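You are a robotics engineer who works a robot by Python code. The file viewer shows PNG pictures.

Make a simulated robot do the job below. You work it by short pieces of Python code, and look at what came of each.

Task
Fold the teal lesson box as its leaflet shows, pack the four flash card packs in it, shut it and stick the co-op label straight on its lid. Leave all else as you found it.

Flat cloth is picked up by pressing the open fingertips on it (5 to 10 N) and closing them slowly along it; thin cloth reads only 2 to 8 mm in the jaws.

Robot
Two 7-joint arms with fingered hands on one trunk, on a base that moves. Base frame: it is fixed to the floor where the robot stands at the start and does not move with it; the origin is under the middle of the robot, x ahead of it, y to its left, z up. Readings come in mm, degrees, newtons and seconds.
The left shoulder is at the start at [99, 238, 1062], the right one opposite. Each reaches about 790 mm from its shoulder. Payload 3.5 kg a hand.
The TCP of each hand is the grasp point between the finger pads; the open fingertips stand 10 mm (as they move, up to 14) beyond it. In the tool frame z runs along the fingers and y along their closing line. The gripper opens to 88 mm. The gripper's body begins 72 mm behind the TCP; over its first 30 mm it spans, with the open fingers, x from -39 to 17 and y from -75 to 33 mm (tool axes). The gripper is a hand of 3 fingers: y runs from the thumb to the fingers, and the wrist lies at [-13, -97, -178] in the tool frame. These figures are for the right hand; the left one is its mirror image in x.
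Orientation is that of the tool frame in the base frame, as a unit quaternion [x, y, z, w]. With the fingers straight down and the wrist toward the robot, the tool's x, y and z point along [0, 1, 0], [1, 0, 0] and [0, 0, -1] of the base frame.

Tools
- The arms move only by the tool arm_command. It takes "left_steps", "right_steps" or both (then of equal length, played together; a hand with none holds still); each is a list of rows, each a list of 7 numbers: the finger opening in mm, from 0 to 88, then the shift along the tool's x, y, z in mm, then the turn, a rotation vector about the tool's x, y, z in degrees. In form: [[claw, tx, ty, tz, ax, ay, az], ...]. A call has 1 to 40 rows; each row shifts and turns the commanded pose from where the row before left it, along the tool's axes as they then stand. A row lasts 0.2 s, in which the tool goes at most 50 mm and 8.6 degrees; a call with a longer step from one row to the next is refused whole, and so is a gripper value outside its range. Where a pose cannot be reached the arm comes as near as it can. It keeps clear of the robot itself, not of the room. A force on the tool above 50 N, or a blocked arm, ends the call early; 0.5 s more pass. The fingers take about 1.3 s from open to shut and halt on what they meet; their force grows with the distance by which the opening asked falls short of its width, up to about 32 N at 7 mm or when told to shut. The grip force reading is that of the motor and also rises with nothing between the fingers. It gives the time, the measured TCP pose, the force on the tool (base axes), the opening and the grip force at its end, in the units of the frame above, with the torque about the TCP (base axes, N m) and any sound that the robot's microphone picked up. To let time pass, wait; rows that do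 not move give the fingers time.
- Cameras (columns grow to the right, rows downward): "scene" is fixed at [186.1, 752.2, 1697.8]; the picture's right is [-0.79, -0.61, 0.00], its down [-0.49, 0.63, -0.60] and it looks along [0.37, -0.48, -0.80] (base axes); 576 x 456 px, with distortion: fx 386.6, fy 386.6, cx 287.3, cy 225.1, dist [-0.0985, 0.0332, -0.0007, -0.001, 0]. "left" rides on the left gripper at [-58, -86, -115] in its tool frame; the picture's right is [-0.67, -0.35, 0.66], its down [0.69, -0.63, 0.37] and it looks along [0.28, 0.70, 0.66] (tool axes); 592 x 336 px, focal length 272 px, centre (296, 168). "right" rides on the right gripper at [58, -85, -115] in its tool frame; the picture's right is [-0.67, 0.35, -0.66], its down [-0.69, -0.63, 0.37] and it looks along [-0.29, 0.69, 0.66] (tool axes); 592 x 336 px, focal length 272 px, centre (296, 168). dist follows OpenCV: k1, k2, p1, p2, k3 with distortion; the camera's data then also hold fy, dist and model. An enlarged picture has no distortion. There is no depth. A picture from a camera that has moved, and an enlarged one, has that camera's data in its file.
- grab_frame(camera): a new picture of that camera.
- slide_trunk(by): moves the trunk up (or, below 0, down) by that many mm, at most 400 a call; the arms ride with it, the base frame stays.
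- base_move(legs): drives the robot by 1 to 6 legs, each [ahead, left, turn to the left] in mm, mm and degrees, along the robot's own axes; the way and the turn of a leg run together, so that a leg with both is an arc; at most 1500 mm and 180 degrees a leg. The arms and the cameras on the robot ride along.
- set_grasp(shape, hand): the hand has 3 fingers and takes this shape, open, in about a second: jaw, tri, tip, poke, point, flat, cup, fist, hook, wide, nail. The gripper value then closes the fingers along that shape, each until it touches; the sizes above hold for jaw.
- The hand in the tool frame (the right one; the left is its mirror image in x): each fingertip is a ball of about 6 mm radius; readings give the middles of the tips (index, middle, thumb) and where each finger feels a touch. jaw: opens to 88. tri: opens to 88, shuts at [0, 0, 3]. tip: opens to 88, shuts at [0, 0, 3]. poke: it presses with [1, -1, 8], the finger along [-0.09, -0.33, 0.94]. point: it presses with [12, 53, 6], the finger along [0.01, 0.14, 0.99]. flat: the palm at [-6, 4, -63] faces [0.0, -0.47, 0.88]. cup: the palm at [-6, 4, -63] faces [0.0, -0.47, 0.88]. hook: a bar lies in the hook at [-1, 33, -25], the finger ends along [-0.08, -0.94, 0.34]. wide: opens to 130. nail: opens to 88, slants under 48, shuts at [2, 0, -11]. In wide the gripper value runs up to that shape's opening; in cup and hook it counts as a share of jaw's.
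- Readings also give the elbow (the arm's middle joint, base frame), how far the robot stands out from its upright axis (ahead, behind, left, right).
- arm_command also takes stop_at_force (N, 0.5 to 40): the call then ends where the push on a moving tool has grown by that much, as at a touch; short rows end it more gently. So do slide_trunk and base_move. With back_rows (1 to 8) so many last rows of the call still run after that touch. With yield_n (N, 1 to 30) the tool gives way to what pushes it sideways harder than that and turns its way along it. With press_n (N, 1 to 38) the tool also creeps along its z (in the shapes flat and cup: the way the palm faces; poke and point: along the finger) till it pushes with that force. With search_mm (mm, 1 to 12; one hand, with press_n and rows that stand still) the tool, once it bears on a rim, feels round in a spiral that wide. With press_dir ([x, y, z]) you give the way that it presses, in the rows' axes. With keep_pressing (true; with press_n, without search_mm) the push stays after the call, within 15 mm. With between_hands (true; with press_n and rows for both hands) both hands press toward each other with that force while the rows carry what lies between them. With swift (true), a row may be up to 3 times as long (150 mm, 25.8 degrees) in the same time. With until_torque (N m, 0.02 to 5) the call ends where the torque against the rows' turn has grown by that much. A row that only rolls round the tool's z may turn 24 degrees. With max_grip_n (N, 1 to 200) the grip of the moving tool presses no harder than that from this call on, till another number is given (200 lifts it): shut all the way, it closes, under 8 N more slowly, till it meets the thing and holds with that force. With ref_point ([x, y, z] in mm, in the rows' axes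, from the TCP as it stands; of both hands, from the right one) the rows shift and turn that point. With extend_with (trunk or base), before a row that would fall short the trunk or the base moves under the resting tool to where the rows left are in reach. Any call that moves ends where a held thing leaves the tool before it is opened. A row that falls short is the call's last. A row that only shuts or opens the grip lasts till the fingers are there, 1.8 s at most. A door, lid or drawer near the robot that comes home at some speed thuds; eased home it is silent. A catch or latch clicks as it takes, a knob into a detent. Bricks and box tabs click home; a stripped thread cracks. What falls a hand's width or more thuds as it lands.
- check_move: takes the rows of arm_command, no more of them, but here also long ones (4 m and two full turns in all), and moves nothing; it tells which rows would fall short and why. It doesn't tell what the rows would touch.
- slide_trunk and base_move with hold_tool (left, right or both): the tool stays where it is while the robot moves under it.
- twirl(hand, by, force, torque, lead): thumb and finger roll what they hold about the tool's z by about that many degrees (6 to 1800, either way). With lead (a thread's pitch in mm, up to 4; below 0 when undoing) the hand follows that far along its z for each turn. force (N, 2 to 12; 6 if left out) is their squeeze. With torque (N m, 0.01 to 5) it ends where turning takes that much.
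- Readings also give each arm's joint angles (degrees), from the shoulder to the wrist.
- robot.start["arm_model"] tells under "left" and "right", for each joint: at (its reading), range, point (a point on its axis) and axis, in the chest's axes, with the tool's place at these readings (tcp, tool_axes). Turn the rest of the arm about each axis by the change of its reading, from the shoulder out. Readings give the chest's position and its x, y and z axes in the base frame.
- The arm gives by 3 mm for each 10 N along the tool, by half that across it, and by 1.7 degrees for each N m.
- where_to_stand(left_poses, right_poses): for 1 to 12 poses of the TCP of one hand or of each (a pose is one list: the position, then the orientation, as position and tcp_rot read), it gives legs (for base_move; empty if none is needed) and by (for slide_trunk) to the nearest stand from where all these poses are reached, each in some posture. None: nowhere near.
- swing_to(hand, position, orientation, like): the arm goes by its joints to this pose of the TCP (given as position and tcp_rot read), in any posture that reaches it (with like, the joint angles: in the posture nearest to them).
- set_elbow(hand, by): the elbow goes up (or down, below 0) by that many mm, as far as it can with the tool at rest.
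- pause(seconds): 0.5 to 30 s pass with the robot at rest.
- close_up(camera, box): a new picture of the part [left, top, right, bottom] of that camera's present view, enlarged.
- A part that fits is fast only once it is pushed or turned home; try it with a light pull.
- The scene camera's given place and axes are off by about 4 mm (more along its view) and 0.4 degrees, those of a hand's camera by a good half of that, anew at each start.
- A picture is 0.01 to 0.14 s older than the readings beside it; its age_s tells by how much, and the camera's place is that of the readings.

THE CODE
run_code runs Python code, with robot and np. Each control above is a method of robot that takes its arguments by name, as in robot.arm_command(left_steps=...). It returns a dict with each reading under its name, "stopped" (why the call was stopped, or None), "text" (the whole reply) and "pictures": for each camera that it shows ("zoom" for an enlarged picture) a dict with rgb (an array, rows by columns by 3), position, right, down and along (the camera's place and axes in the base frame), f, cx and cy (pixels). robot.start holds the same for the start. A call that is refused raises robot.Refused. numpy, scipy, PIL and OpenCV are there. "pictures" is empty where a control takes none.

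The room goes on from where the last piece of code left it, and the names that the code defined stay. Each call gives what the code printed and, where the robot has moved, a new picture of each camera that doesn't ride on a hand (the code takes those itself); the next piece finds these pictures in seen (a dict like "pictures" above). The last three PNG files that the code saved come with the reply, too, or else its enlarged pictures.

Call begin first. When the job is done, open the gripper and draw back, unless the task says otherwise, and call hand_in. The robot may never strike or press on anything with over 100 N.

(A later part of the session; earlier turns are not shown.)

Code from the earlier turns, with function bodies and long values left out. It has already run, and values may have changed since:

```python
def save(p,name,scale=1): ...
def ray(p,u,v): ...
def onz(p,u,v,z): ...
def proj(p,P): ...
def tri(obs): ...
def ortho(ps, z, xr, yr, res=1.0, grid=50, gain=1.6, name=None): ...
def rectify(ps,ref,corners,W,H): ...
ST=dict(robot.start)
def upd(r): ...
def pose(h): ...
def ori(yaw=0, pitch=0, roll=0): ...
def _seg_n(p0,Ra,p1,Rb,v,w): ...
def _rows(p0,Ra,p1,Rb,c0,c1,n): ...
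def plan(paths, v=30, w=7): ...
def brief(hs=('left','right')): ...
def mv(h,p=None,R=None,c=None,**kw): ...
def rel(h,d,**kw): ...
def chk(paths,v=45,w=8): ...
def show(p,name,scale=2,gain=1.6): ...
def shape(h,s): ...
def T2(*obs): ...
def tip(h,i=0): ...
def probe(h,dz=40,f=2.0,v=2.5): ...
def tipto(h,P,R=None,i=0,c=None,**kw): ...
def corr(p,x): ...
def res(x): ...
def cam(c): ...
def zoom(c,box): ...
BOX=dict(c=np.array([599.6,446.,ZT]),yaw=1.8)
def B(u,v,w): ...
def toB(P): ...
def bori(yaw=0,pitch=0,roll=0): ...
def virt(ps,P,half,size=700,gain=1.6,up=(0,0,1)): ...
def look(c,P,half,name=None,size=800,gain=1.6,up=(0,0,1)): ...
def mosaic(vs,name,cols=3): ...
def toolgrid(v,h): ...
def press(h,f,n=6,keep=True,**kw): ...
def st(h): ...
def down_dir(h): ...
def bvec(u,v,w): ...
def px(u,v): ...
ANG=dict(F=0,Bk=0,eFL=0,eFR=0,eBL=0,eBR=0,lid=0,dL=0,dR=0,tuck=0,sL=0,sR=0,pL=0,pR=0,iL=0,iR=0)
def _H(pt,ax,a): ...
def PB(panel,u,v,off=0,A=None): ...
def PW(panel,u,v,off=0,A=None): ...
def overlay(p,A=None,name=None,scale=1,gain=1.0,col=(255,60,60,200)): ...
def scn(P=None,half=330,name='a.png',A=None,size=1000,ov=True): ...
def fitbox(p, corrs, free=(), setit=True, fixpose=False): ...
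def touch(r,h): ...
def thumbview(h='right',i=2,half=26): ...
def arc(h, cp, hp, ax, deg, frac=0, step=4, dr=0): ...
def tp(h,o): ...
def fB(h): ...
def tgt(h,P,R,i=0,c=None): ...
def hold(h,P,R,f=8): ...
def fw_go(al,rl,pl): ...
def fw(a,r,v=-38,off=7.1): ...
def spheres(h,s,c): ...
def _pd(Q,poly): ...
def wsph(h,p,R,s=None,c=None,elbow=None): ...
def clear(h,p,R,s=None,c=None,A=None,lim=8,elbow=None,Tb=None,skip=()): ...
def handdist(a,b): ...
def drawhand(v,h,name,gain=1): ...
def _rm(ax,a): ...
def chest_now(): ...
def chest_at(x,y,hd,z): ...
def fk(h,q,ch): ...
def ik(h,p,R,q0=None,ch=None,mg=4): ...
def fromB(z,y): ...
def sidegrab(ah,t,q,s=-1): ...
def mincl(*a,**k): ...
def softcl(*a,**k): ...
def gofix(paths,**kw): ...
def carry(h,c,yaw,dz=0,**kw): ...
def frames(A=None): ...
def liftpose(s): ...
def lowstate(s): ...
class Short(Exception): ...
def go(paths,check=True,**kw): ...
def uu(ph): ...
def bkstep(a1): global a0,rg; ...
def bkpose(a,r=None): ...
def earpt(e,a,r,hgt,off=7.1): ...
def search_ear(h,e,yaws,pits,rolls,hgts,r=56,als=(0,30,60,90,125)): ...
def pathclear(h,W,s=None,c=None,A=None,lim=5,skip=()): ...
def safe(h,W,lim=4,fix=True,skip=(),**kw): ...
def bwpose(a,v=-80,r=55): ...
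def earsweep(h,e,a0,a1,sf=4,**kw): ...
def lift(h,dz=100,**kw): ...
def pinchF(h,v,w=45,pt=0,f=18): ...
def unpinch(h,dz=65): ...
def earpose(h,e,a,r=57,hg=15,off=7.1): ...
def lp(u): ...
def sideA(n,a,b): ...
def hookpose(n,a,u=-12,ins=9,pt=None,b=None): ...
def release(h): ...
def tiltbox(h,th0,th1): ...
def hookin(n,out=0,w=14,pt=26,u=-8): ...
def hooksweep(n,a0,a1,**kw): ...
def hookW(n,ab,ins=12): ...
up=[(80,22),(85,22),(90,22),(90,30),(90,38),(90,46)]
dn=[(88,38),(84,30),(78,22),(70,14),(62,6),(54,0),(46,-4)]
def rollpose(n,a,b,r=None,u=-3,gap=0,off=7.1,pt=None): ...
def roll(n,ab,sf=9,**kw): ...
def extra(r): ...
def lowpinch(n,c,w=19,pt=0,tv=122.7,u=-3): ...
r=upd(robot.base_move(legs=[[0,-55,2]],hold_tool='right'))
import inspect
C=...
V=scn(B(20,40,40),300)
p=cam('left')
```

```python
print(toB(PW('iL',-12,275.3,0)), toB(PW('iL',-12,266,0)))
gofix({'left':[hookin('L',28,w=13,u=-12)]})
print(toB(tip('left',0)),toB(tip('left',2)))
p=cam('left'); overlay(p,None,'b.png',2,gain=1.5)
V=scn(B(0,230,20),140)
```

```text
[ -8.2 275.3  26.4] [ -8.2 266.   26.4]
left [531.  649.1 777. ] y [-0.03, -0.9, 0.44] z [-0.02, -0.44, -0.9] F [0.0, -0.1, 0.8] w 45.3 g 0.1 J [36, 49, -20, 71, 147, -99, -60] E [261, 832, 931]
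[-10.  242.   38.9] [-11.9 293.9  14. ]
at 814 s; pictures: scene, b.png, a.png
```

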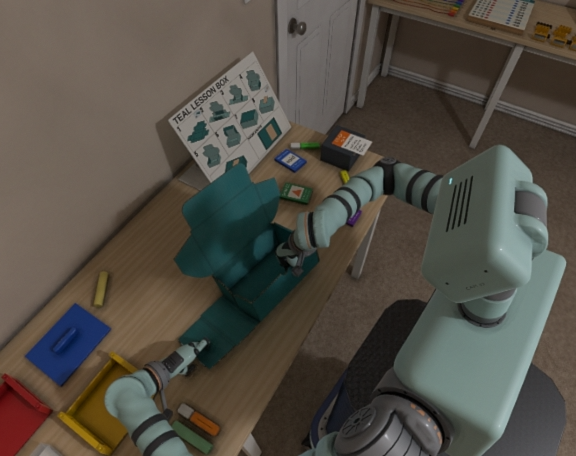

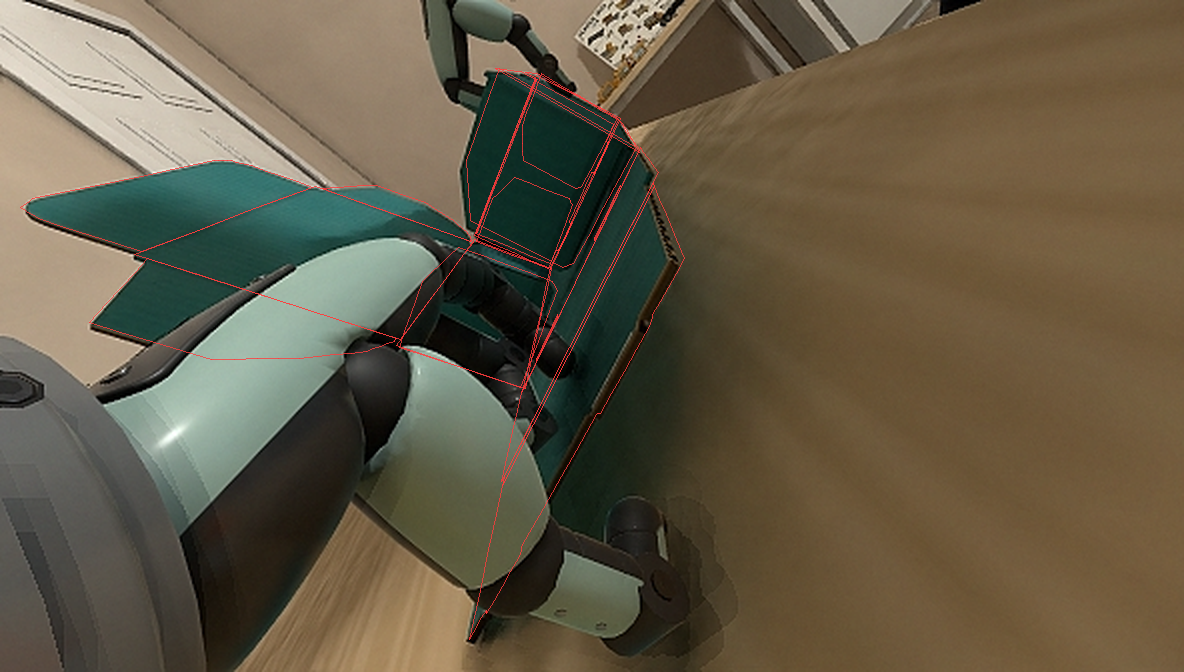

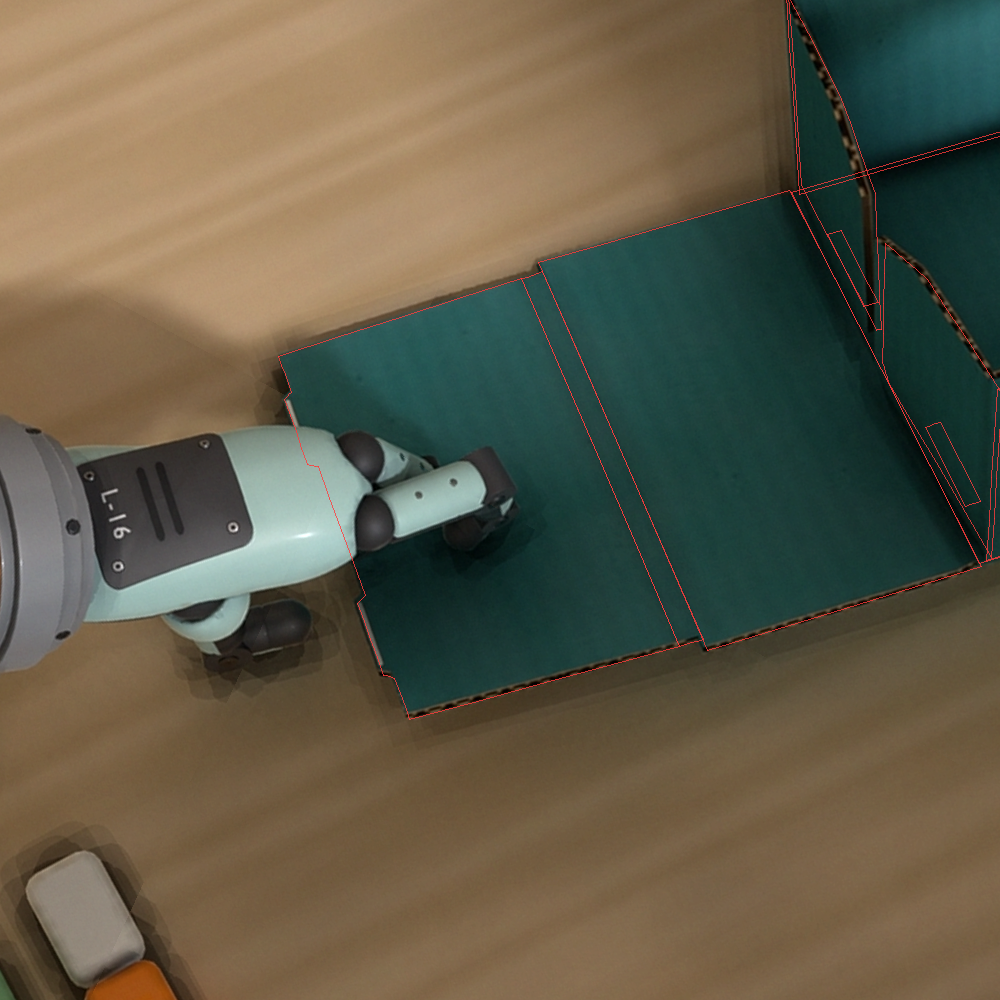

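```python
r=go({'left':[hookin('L',1,w=13,u=-12)]},v=4,stop_at_force=2.5); print(r['stopped'],touch(r,'left'))
print(toB(tip('left',0)),toB(tip('left',2)))
p=cam('left'); overlay(p,None,'b.png',2,gain=1.5)
V=scn(B(0,230,20),140)
```

```text
left [527.  622.5 776.4] y [-0.03, -0.9, 0.43] z [-0.01, -0.43, -0.9] F [0.1, -0.3, 0.0] w 45.3 g 0.0 J [35, 47, -21, 75, 143, -96, -58] E [262, 827, 927]
None left_touch: [[-3.0, 27.4, -3.7], -, -]
[-12.7 215.5  38. ] [-14.  267.1  13.6]
at 816 s; pictures: scene, b.png, a.png
```

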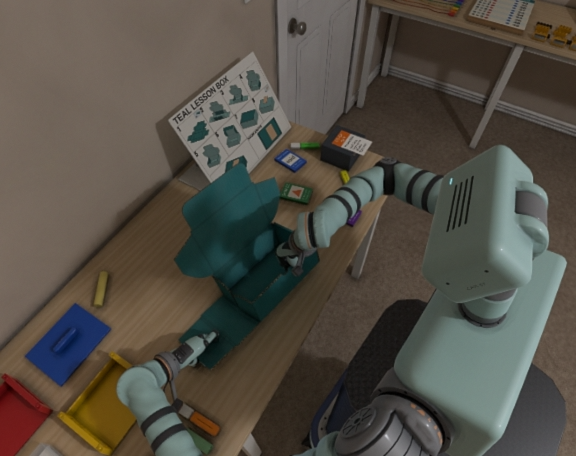

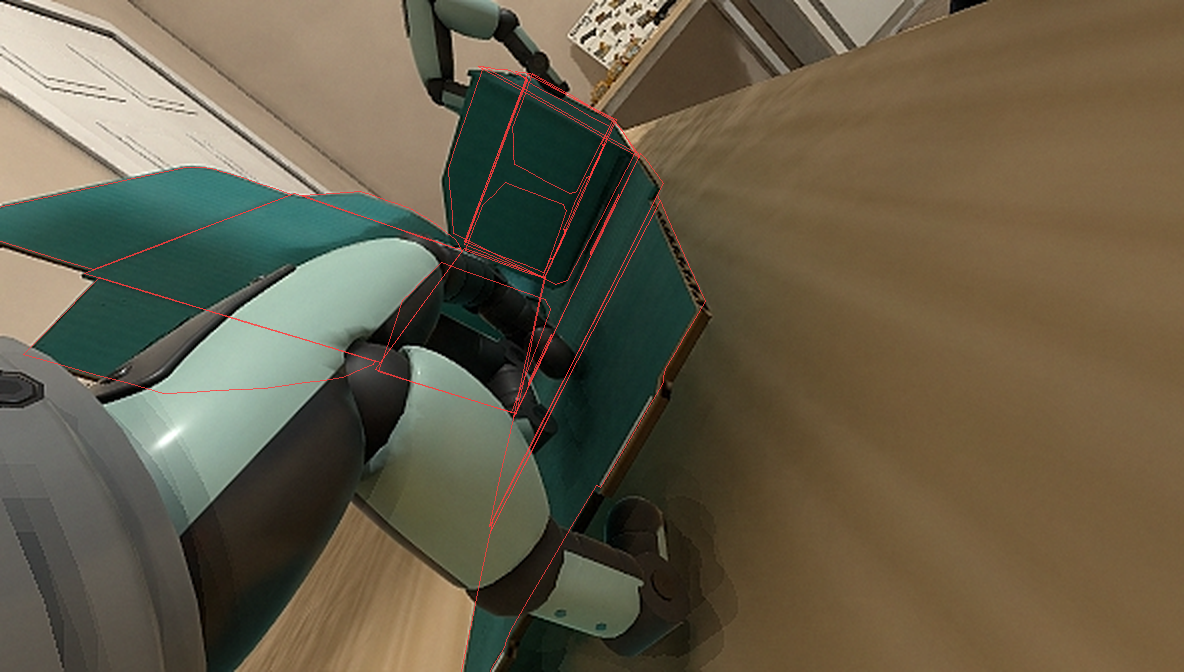

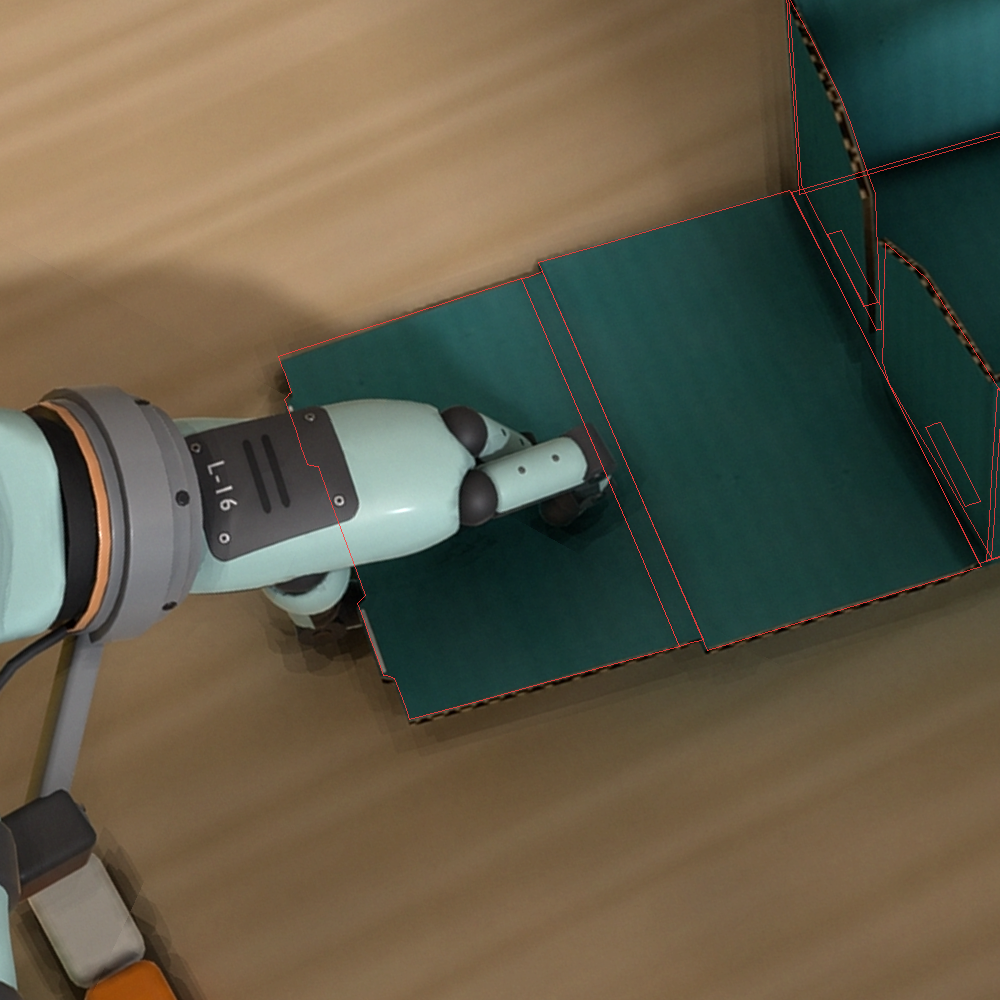

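```python
sv=(BOX['c'].copy(),BOX['yaw'])
BOX['c']=np.array([528,388,760.3]);BOX['yaw']=0
tiltbox('right',17,0)
BOX['c'],BOX['yaw']=sv
ANG.update(tilt=0,lift=0,du=0,sL=6)
r=upd(robot.pause(seconds=0.5)); print(fB('left'),fB('right'),touch(r,'left'))
unpinch('right')
p=cam('left'); overlay(p,None,'b.png',2,gain=1.5)
V=scn(B(0,60,40),280)
```

```text
[ 0.2  0.1 -0.3] [ 0.1 -0.3  0. ] None
at 822 s; pictures: scene, b.png, a.png
```

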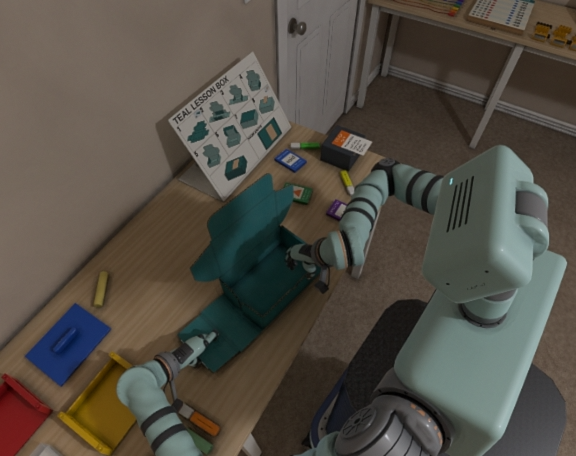

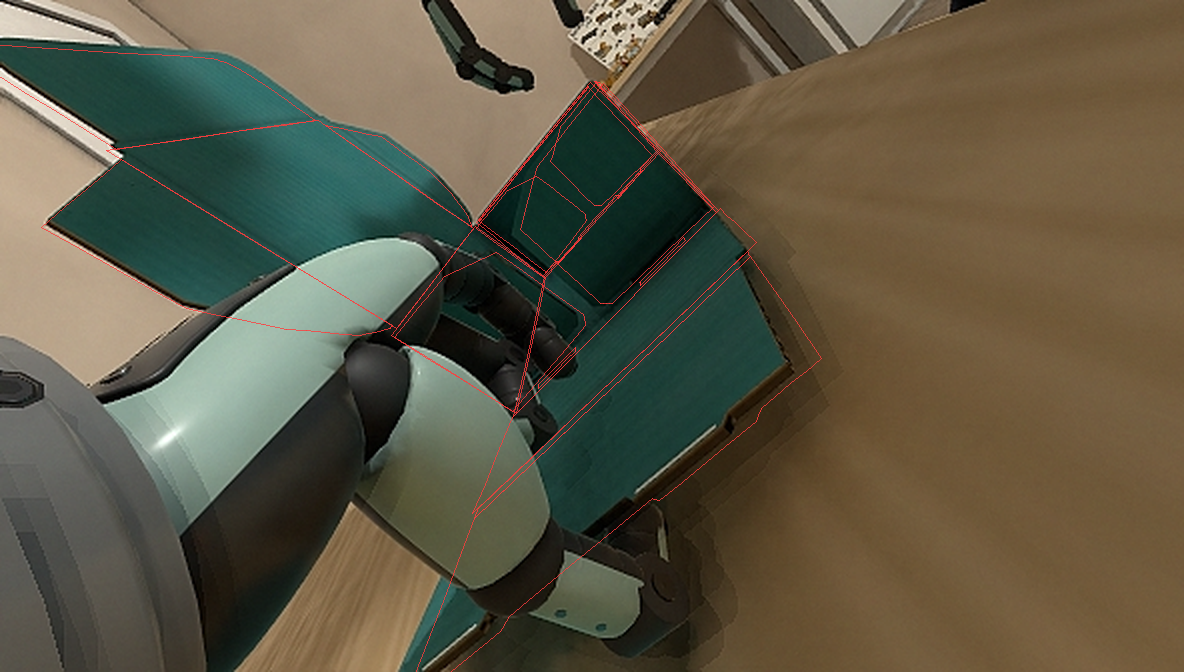

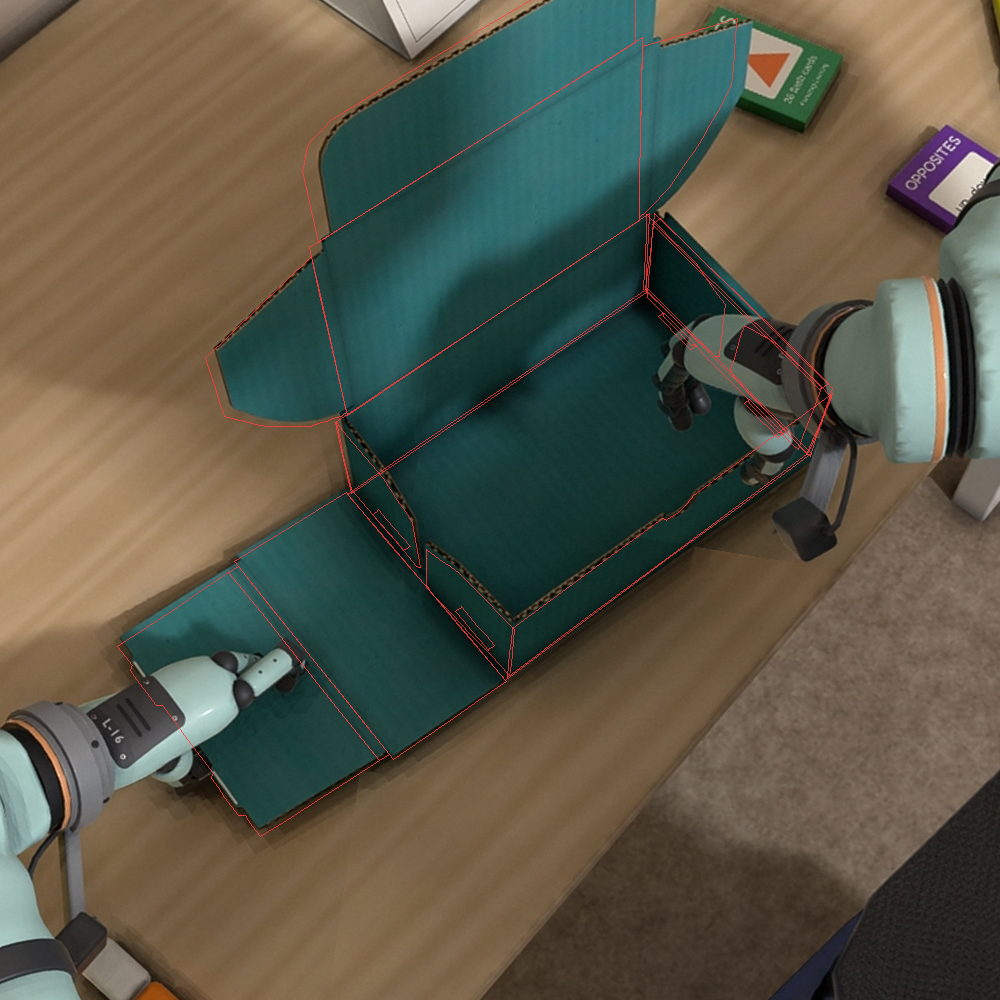

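```python
safe('right',[(B(-5,-45,115),bori(55),88)])
hold('right',B(-5,-45,0),bori(55),15)
r=upd(robot.pause(seconds=0.5)); print(fB('left'),fB('right'),touch(r,'left'),toB(tip('right',0)),toB(tip('right',2)))
ANG.update(sL=7)
p=cam('left'); overlay(p,None,'b.png',2,gain=1.5)
V=scn(B(0,60,40),280)
```

```text
right [516.3 341.3 875.4] y [0.62, 0.78, 0.0] z [0.0, 0.0, -1.0] F [-0.3, -0.6, -0.4] w 83.5 g 0.1 J [59, 46, -46, 117, 80, -84, 46] E [354, 0, 985]
STOPPED stopped in row 5 (right hand): the force on the tool changed by as much as was asked; the 
right [516.5 341.6 769.5] y [0.62, 0.78, 0.02] z [0.02, 0.01, -1.0] F [-3.1, -3.5, 16.0] w 82.1 g 0.1 J [47, 40, -49, 109, 64, -71, 34] E [312, 10, 926]
[-0.2 -0.1 -0.4] [-3.1 -3.7 17. ] left_touch: [-, -, [0.1, -24.6, -16.0]] [19.1  0.  11. ] [-34.  -85.1   9. ]
at 829 s; pictures: scene, b.png, a.png
```

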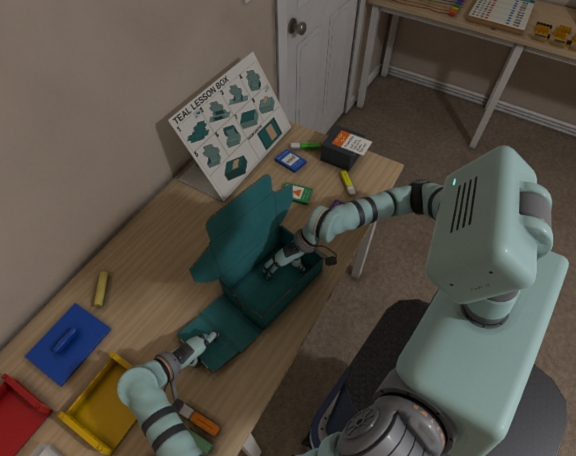

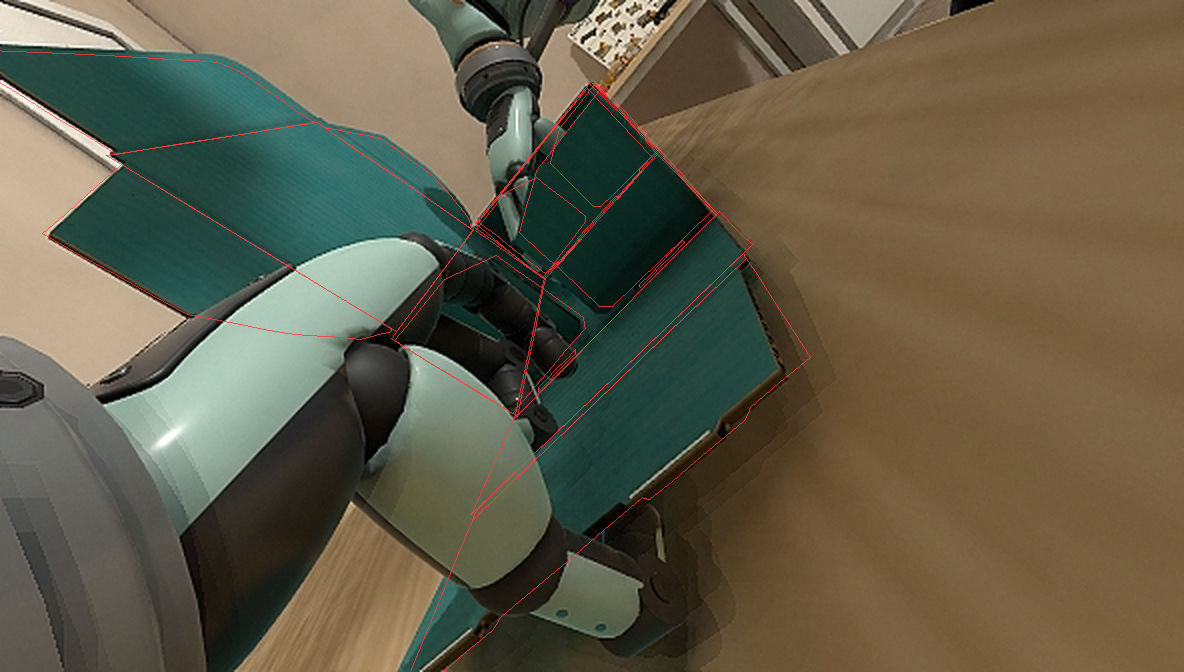

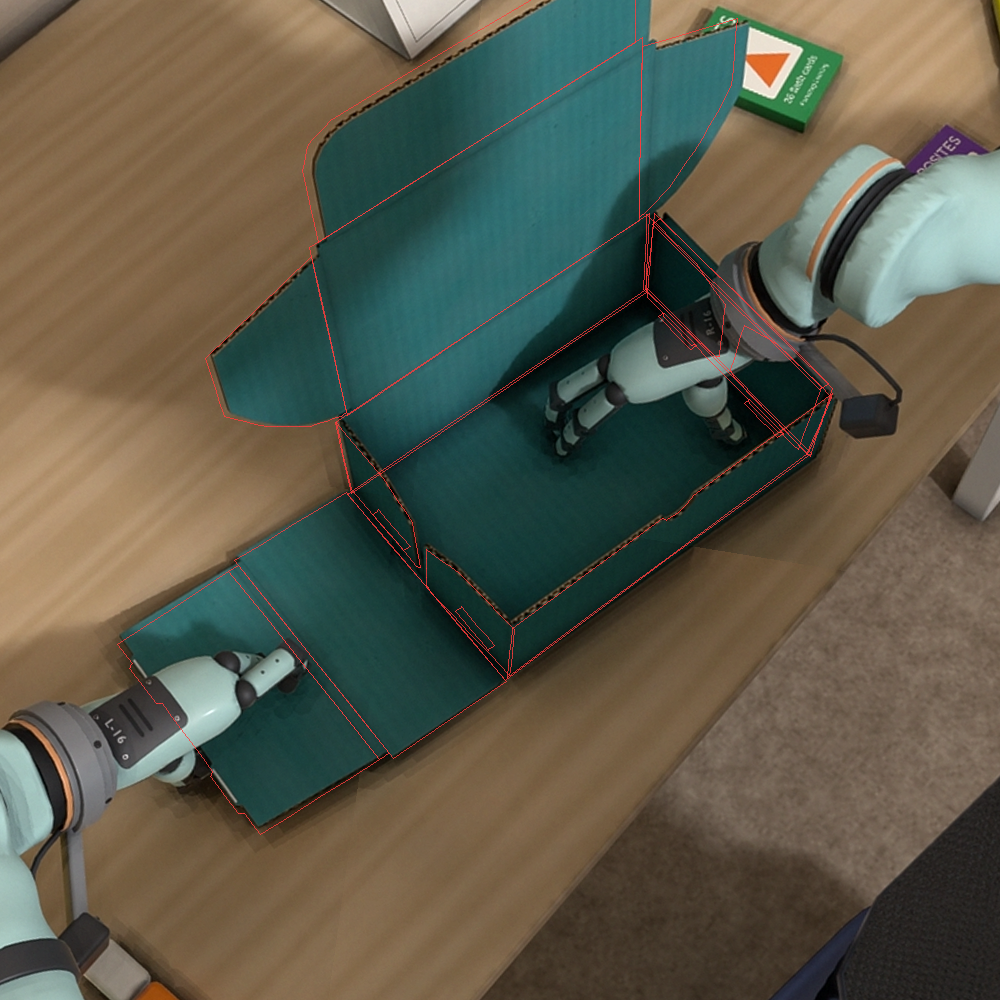

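```python
C=[('iL',68.5,275.3,119,637),('iL',-68.5,275.3,258,826),('sL',75.3,193.8,237,556),('sL',-75.3,193.8,393,756),('dL',266,172.6,211,356),('lid',296.1,105.3,316,242),('lid',296.1,-105.3,650,41),('F',-150.6,113.3,512,626),('F',-150.6,11,662,517),('Bk',150.9,113.3,341,418),('base',-74.2,115.6,507,678),('sR',75.3,-193.8,665,213)]
fitbox(V,C,free=('lid','sL','iL'),setit=True)
overlay(V,None,'a.png')
print(toB(tip('left',2)), toB(PW('iL',-12,275.3-10,-7.1)))
```

```text
pose [522.7 383.4 760.3] -4.61 {'lid': np.float64(-0.4), 'sL': np.float64(5.7), 'iL': np.float64(3.4)} res [ 0.1 -0.8  0.5  1.   0.2 -0.1 -0.2  0.  -0.3 -1.4 -0.   1.2  1.4 -1.4  0.4 -0.   1.3  0.7 -0.9  0.2 -0.9 -0.1 -1.6  0.5]
[-15.5 267.8  13.5] [-12.  265.2  12.8]
at 829 s; pictures: a.png
```

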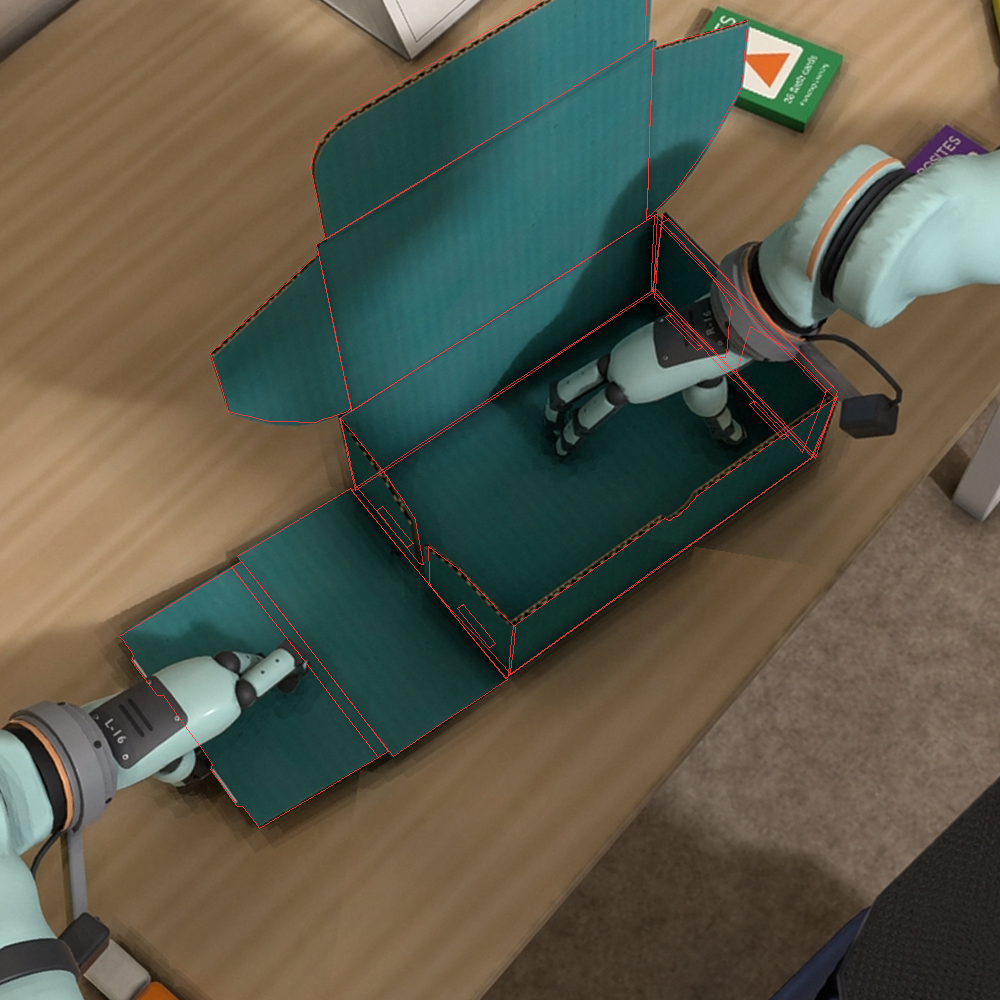

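```python
print(chk({'left':[hookpose('L',a,ins=10) for a in np.linspace(7,75,20)]+hookW('L',up)}).split('\n')[0])
t=hooksweep('L',6,20,ins=10)
t=hooksweep('L',20,35,ins=10)
ANG.update(sideA('L',35,22))
p=cam('left'); overlay(p,None,'b.png',2,gain=1.5)
V=scn(B(0,140,60),200)
```

```text
every row is in reach
L 20 [ 0.2  0.1 -0.8] left_touch: [-, -, [-1.0, -25.1, -15.0]]
L 35 [-0.4  0.8 -0.4] left_touch: [-, -, [-0.2, -23.5, -12.6]]
at 837 s; pictures: scene, b.png, a.png
```

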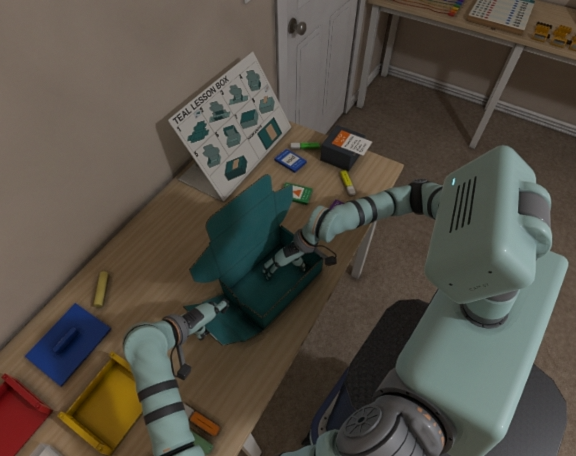

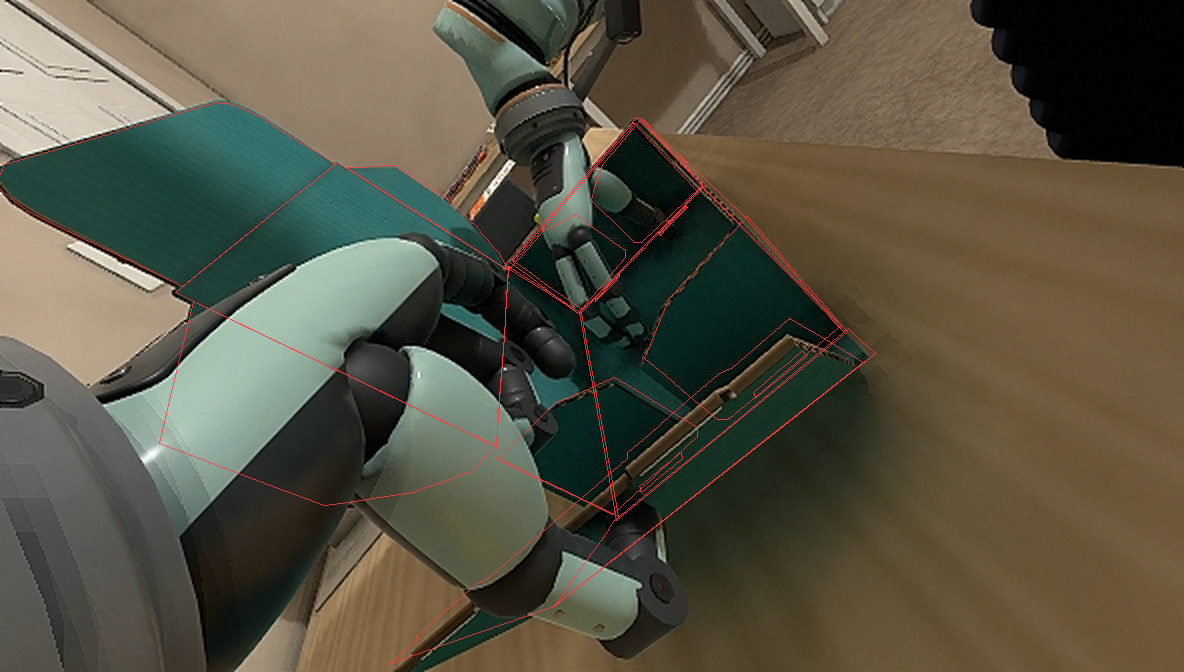

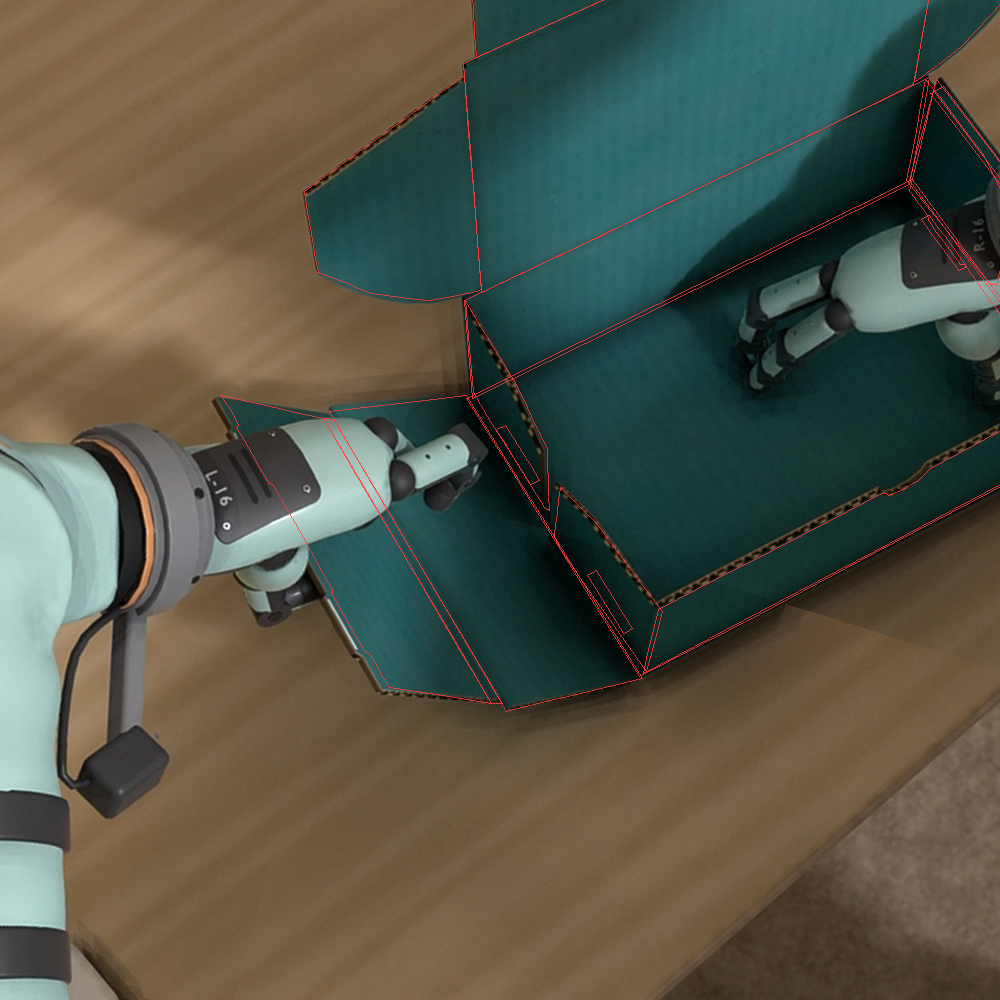

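```python
t=hooksweep('L',35,55,ins=10)
t=hooksweep('L',55,75,ins=11)
ANG.update(sideA('L',75,22))
p=cam('left'); overlay(p,None,'b.png',2,gain=1.5)
V=scn(B(0,100,80),200)
```

```text
L 55 [-0.4  0.6 -0.2] left_touch: [-, -, [0.3, -22.9, -13.1]]
L 75 [-0.5  0.6  0.1] left_touch: [-, -, [0.2, -23.0, -10.6]]
at 846 s; pictures: scene, b.png, a.png
```

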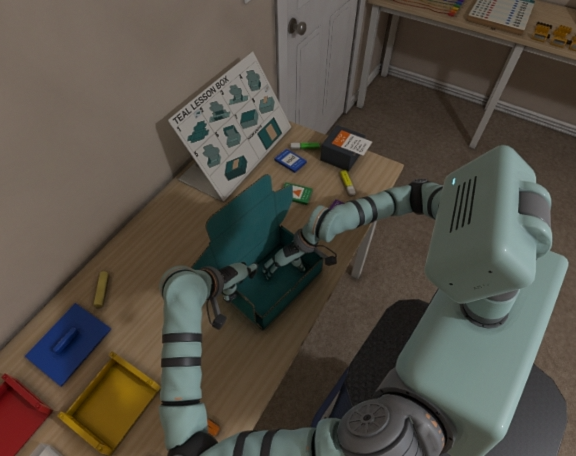

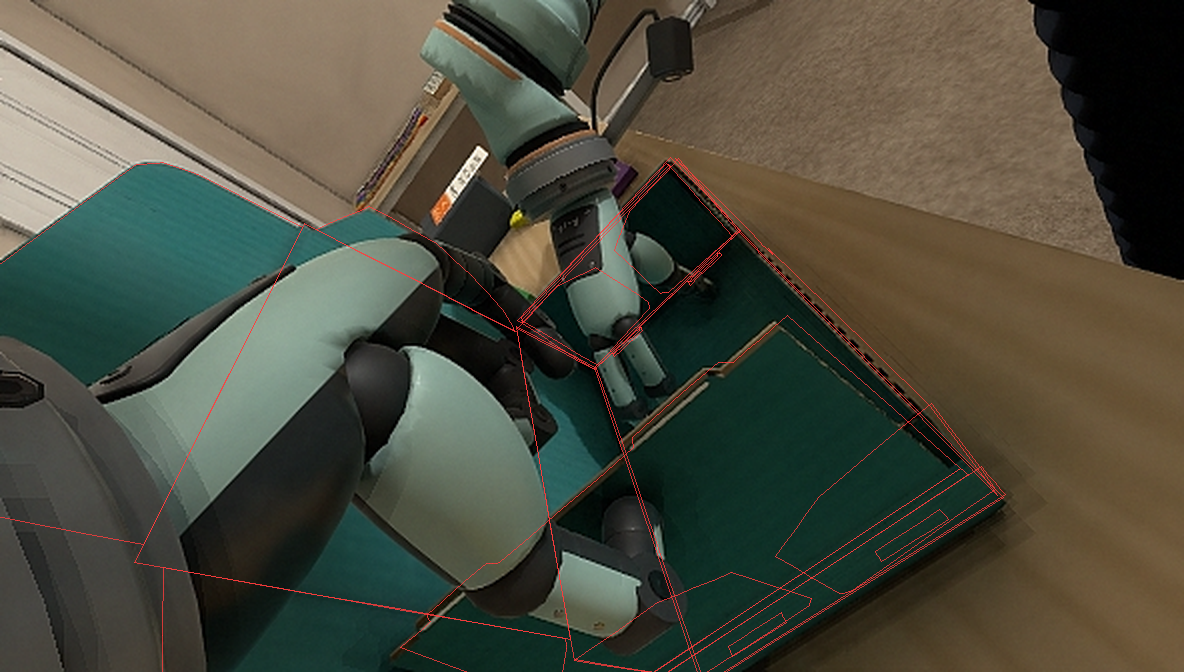

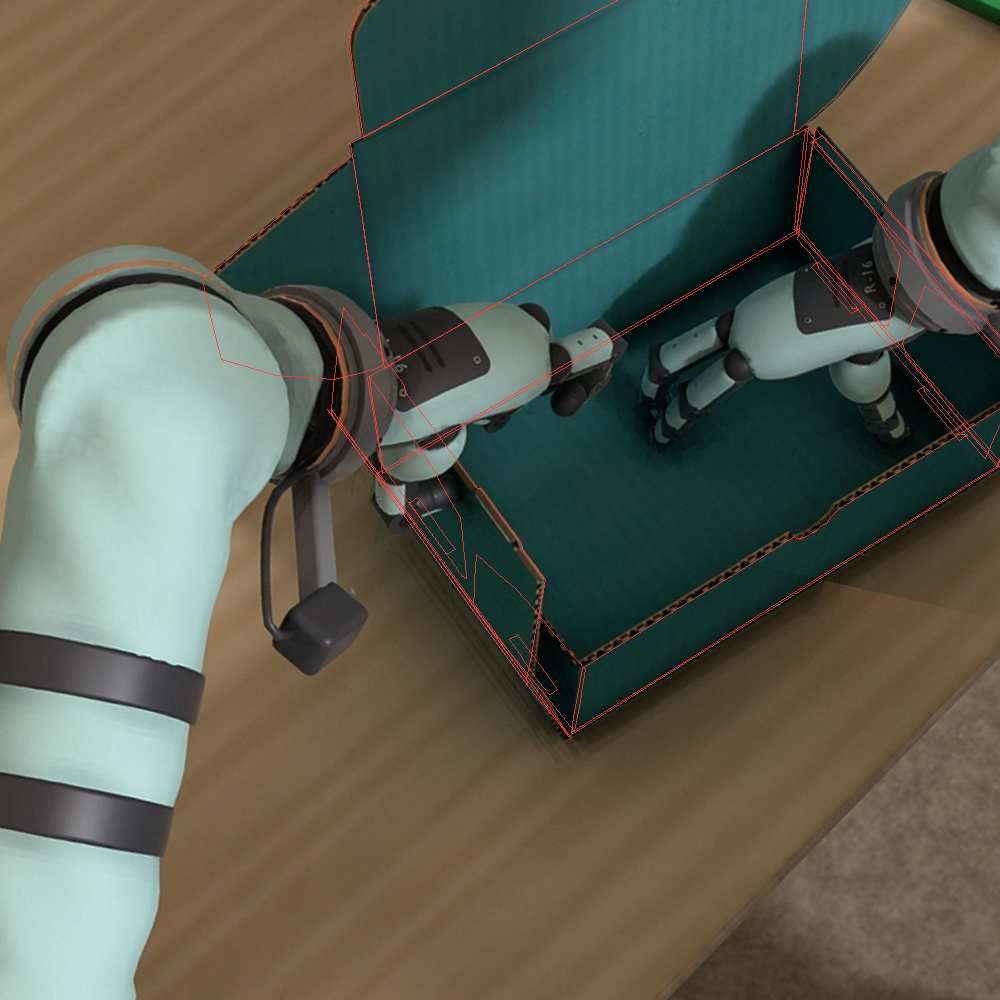

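```python
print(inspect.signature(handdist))
r=go({'left':hookW('L',up)},v=6,quiet=True,stop_at_force=5); r2=upd(robot.pause(seconds=0.5)); print(r['stopped'],fB('left'),touch(r2,'left'))
ANG.update(sideA('L',90,46))
p=cam('left'); overlay(p,None,'b.png',2,gain=1.5)
V=scn(B(0,100,80),200)
```

```text
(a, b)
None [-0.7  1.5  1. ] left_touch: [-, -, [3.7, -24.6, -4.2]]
at 850 s; pictures: scene, b.png, a.png
```

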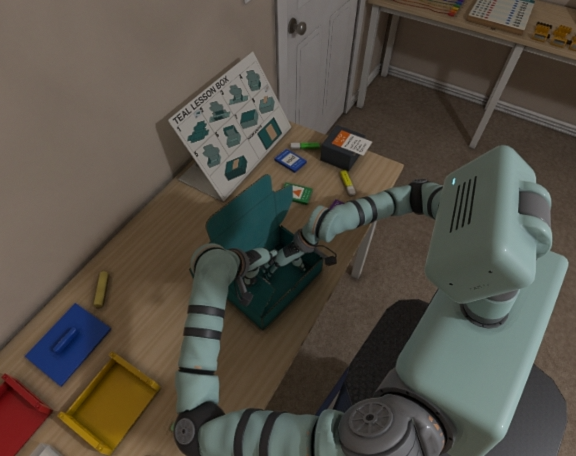

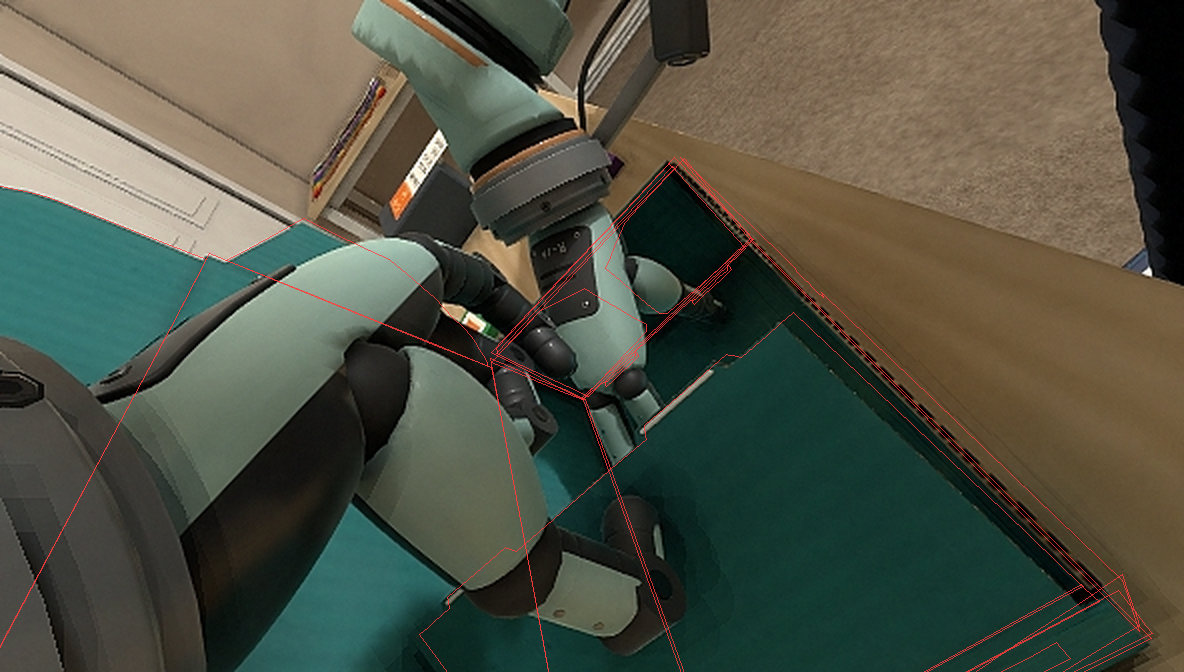

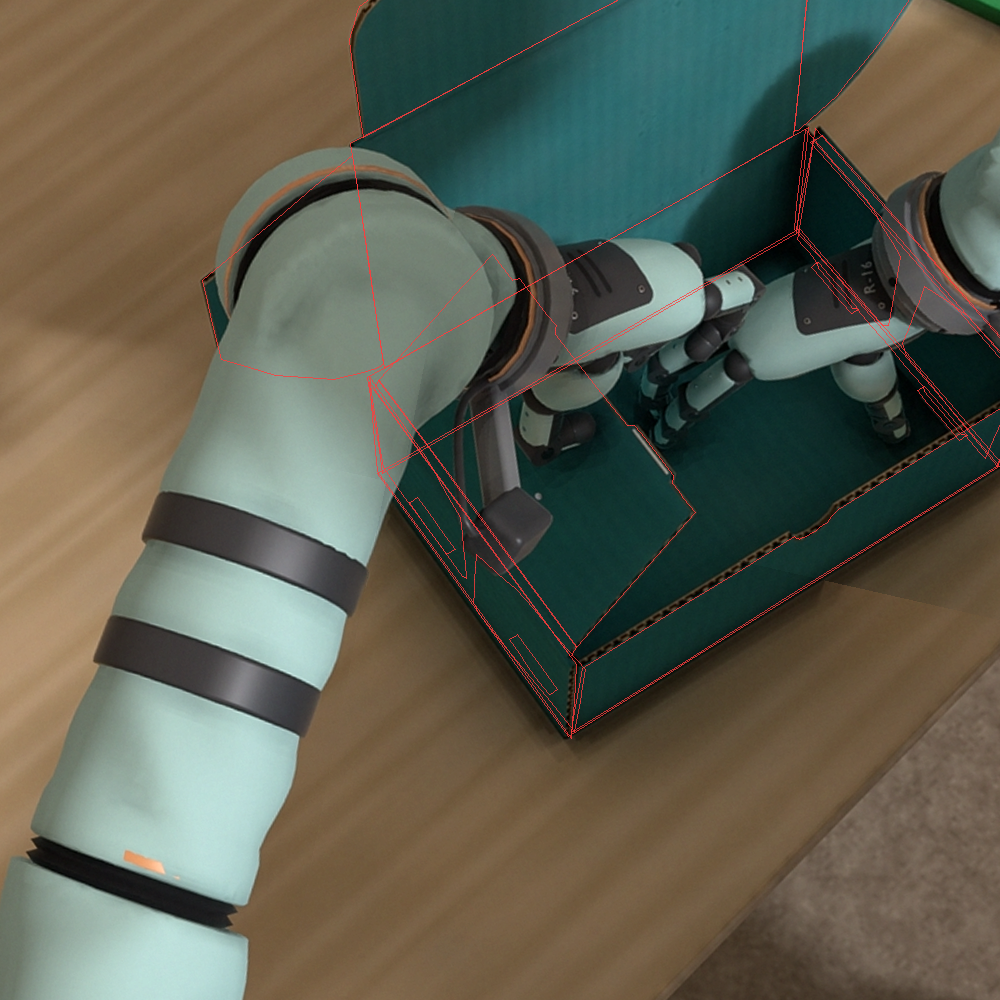

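```python
r=go({'left':hookW('L',dn)},v=6,quiet=True,stop_at_force=5); r2=upd(robot.pause(seconds=0.5)); print(r['stopped'],fB('left'),touch(r2,'left'))
ANG.update(sideA('L',52,8))
print(toB(tip('left',0)),toB(tip('left',2)),toB(PW('iL',-12,275.3,0)))
p=cam('left'); overlay(p,None,'b.png',2,gain=1.5)
V=scn(B(0,130,80),200)
```

```text
None [-0.5  0.2  0.3] None
[ -9.3 171.7 118. ] [-12.2 226.6  98.7] [-12.  204.9 133.2]
at 858 s; pictures: scene, b.png, a.png
```

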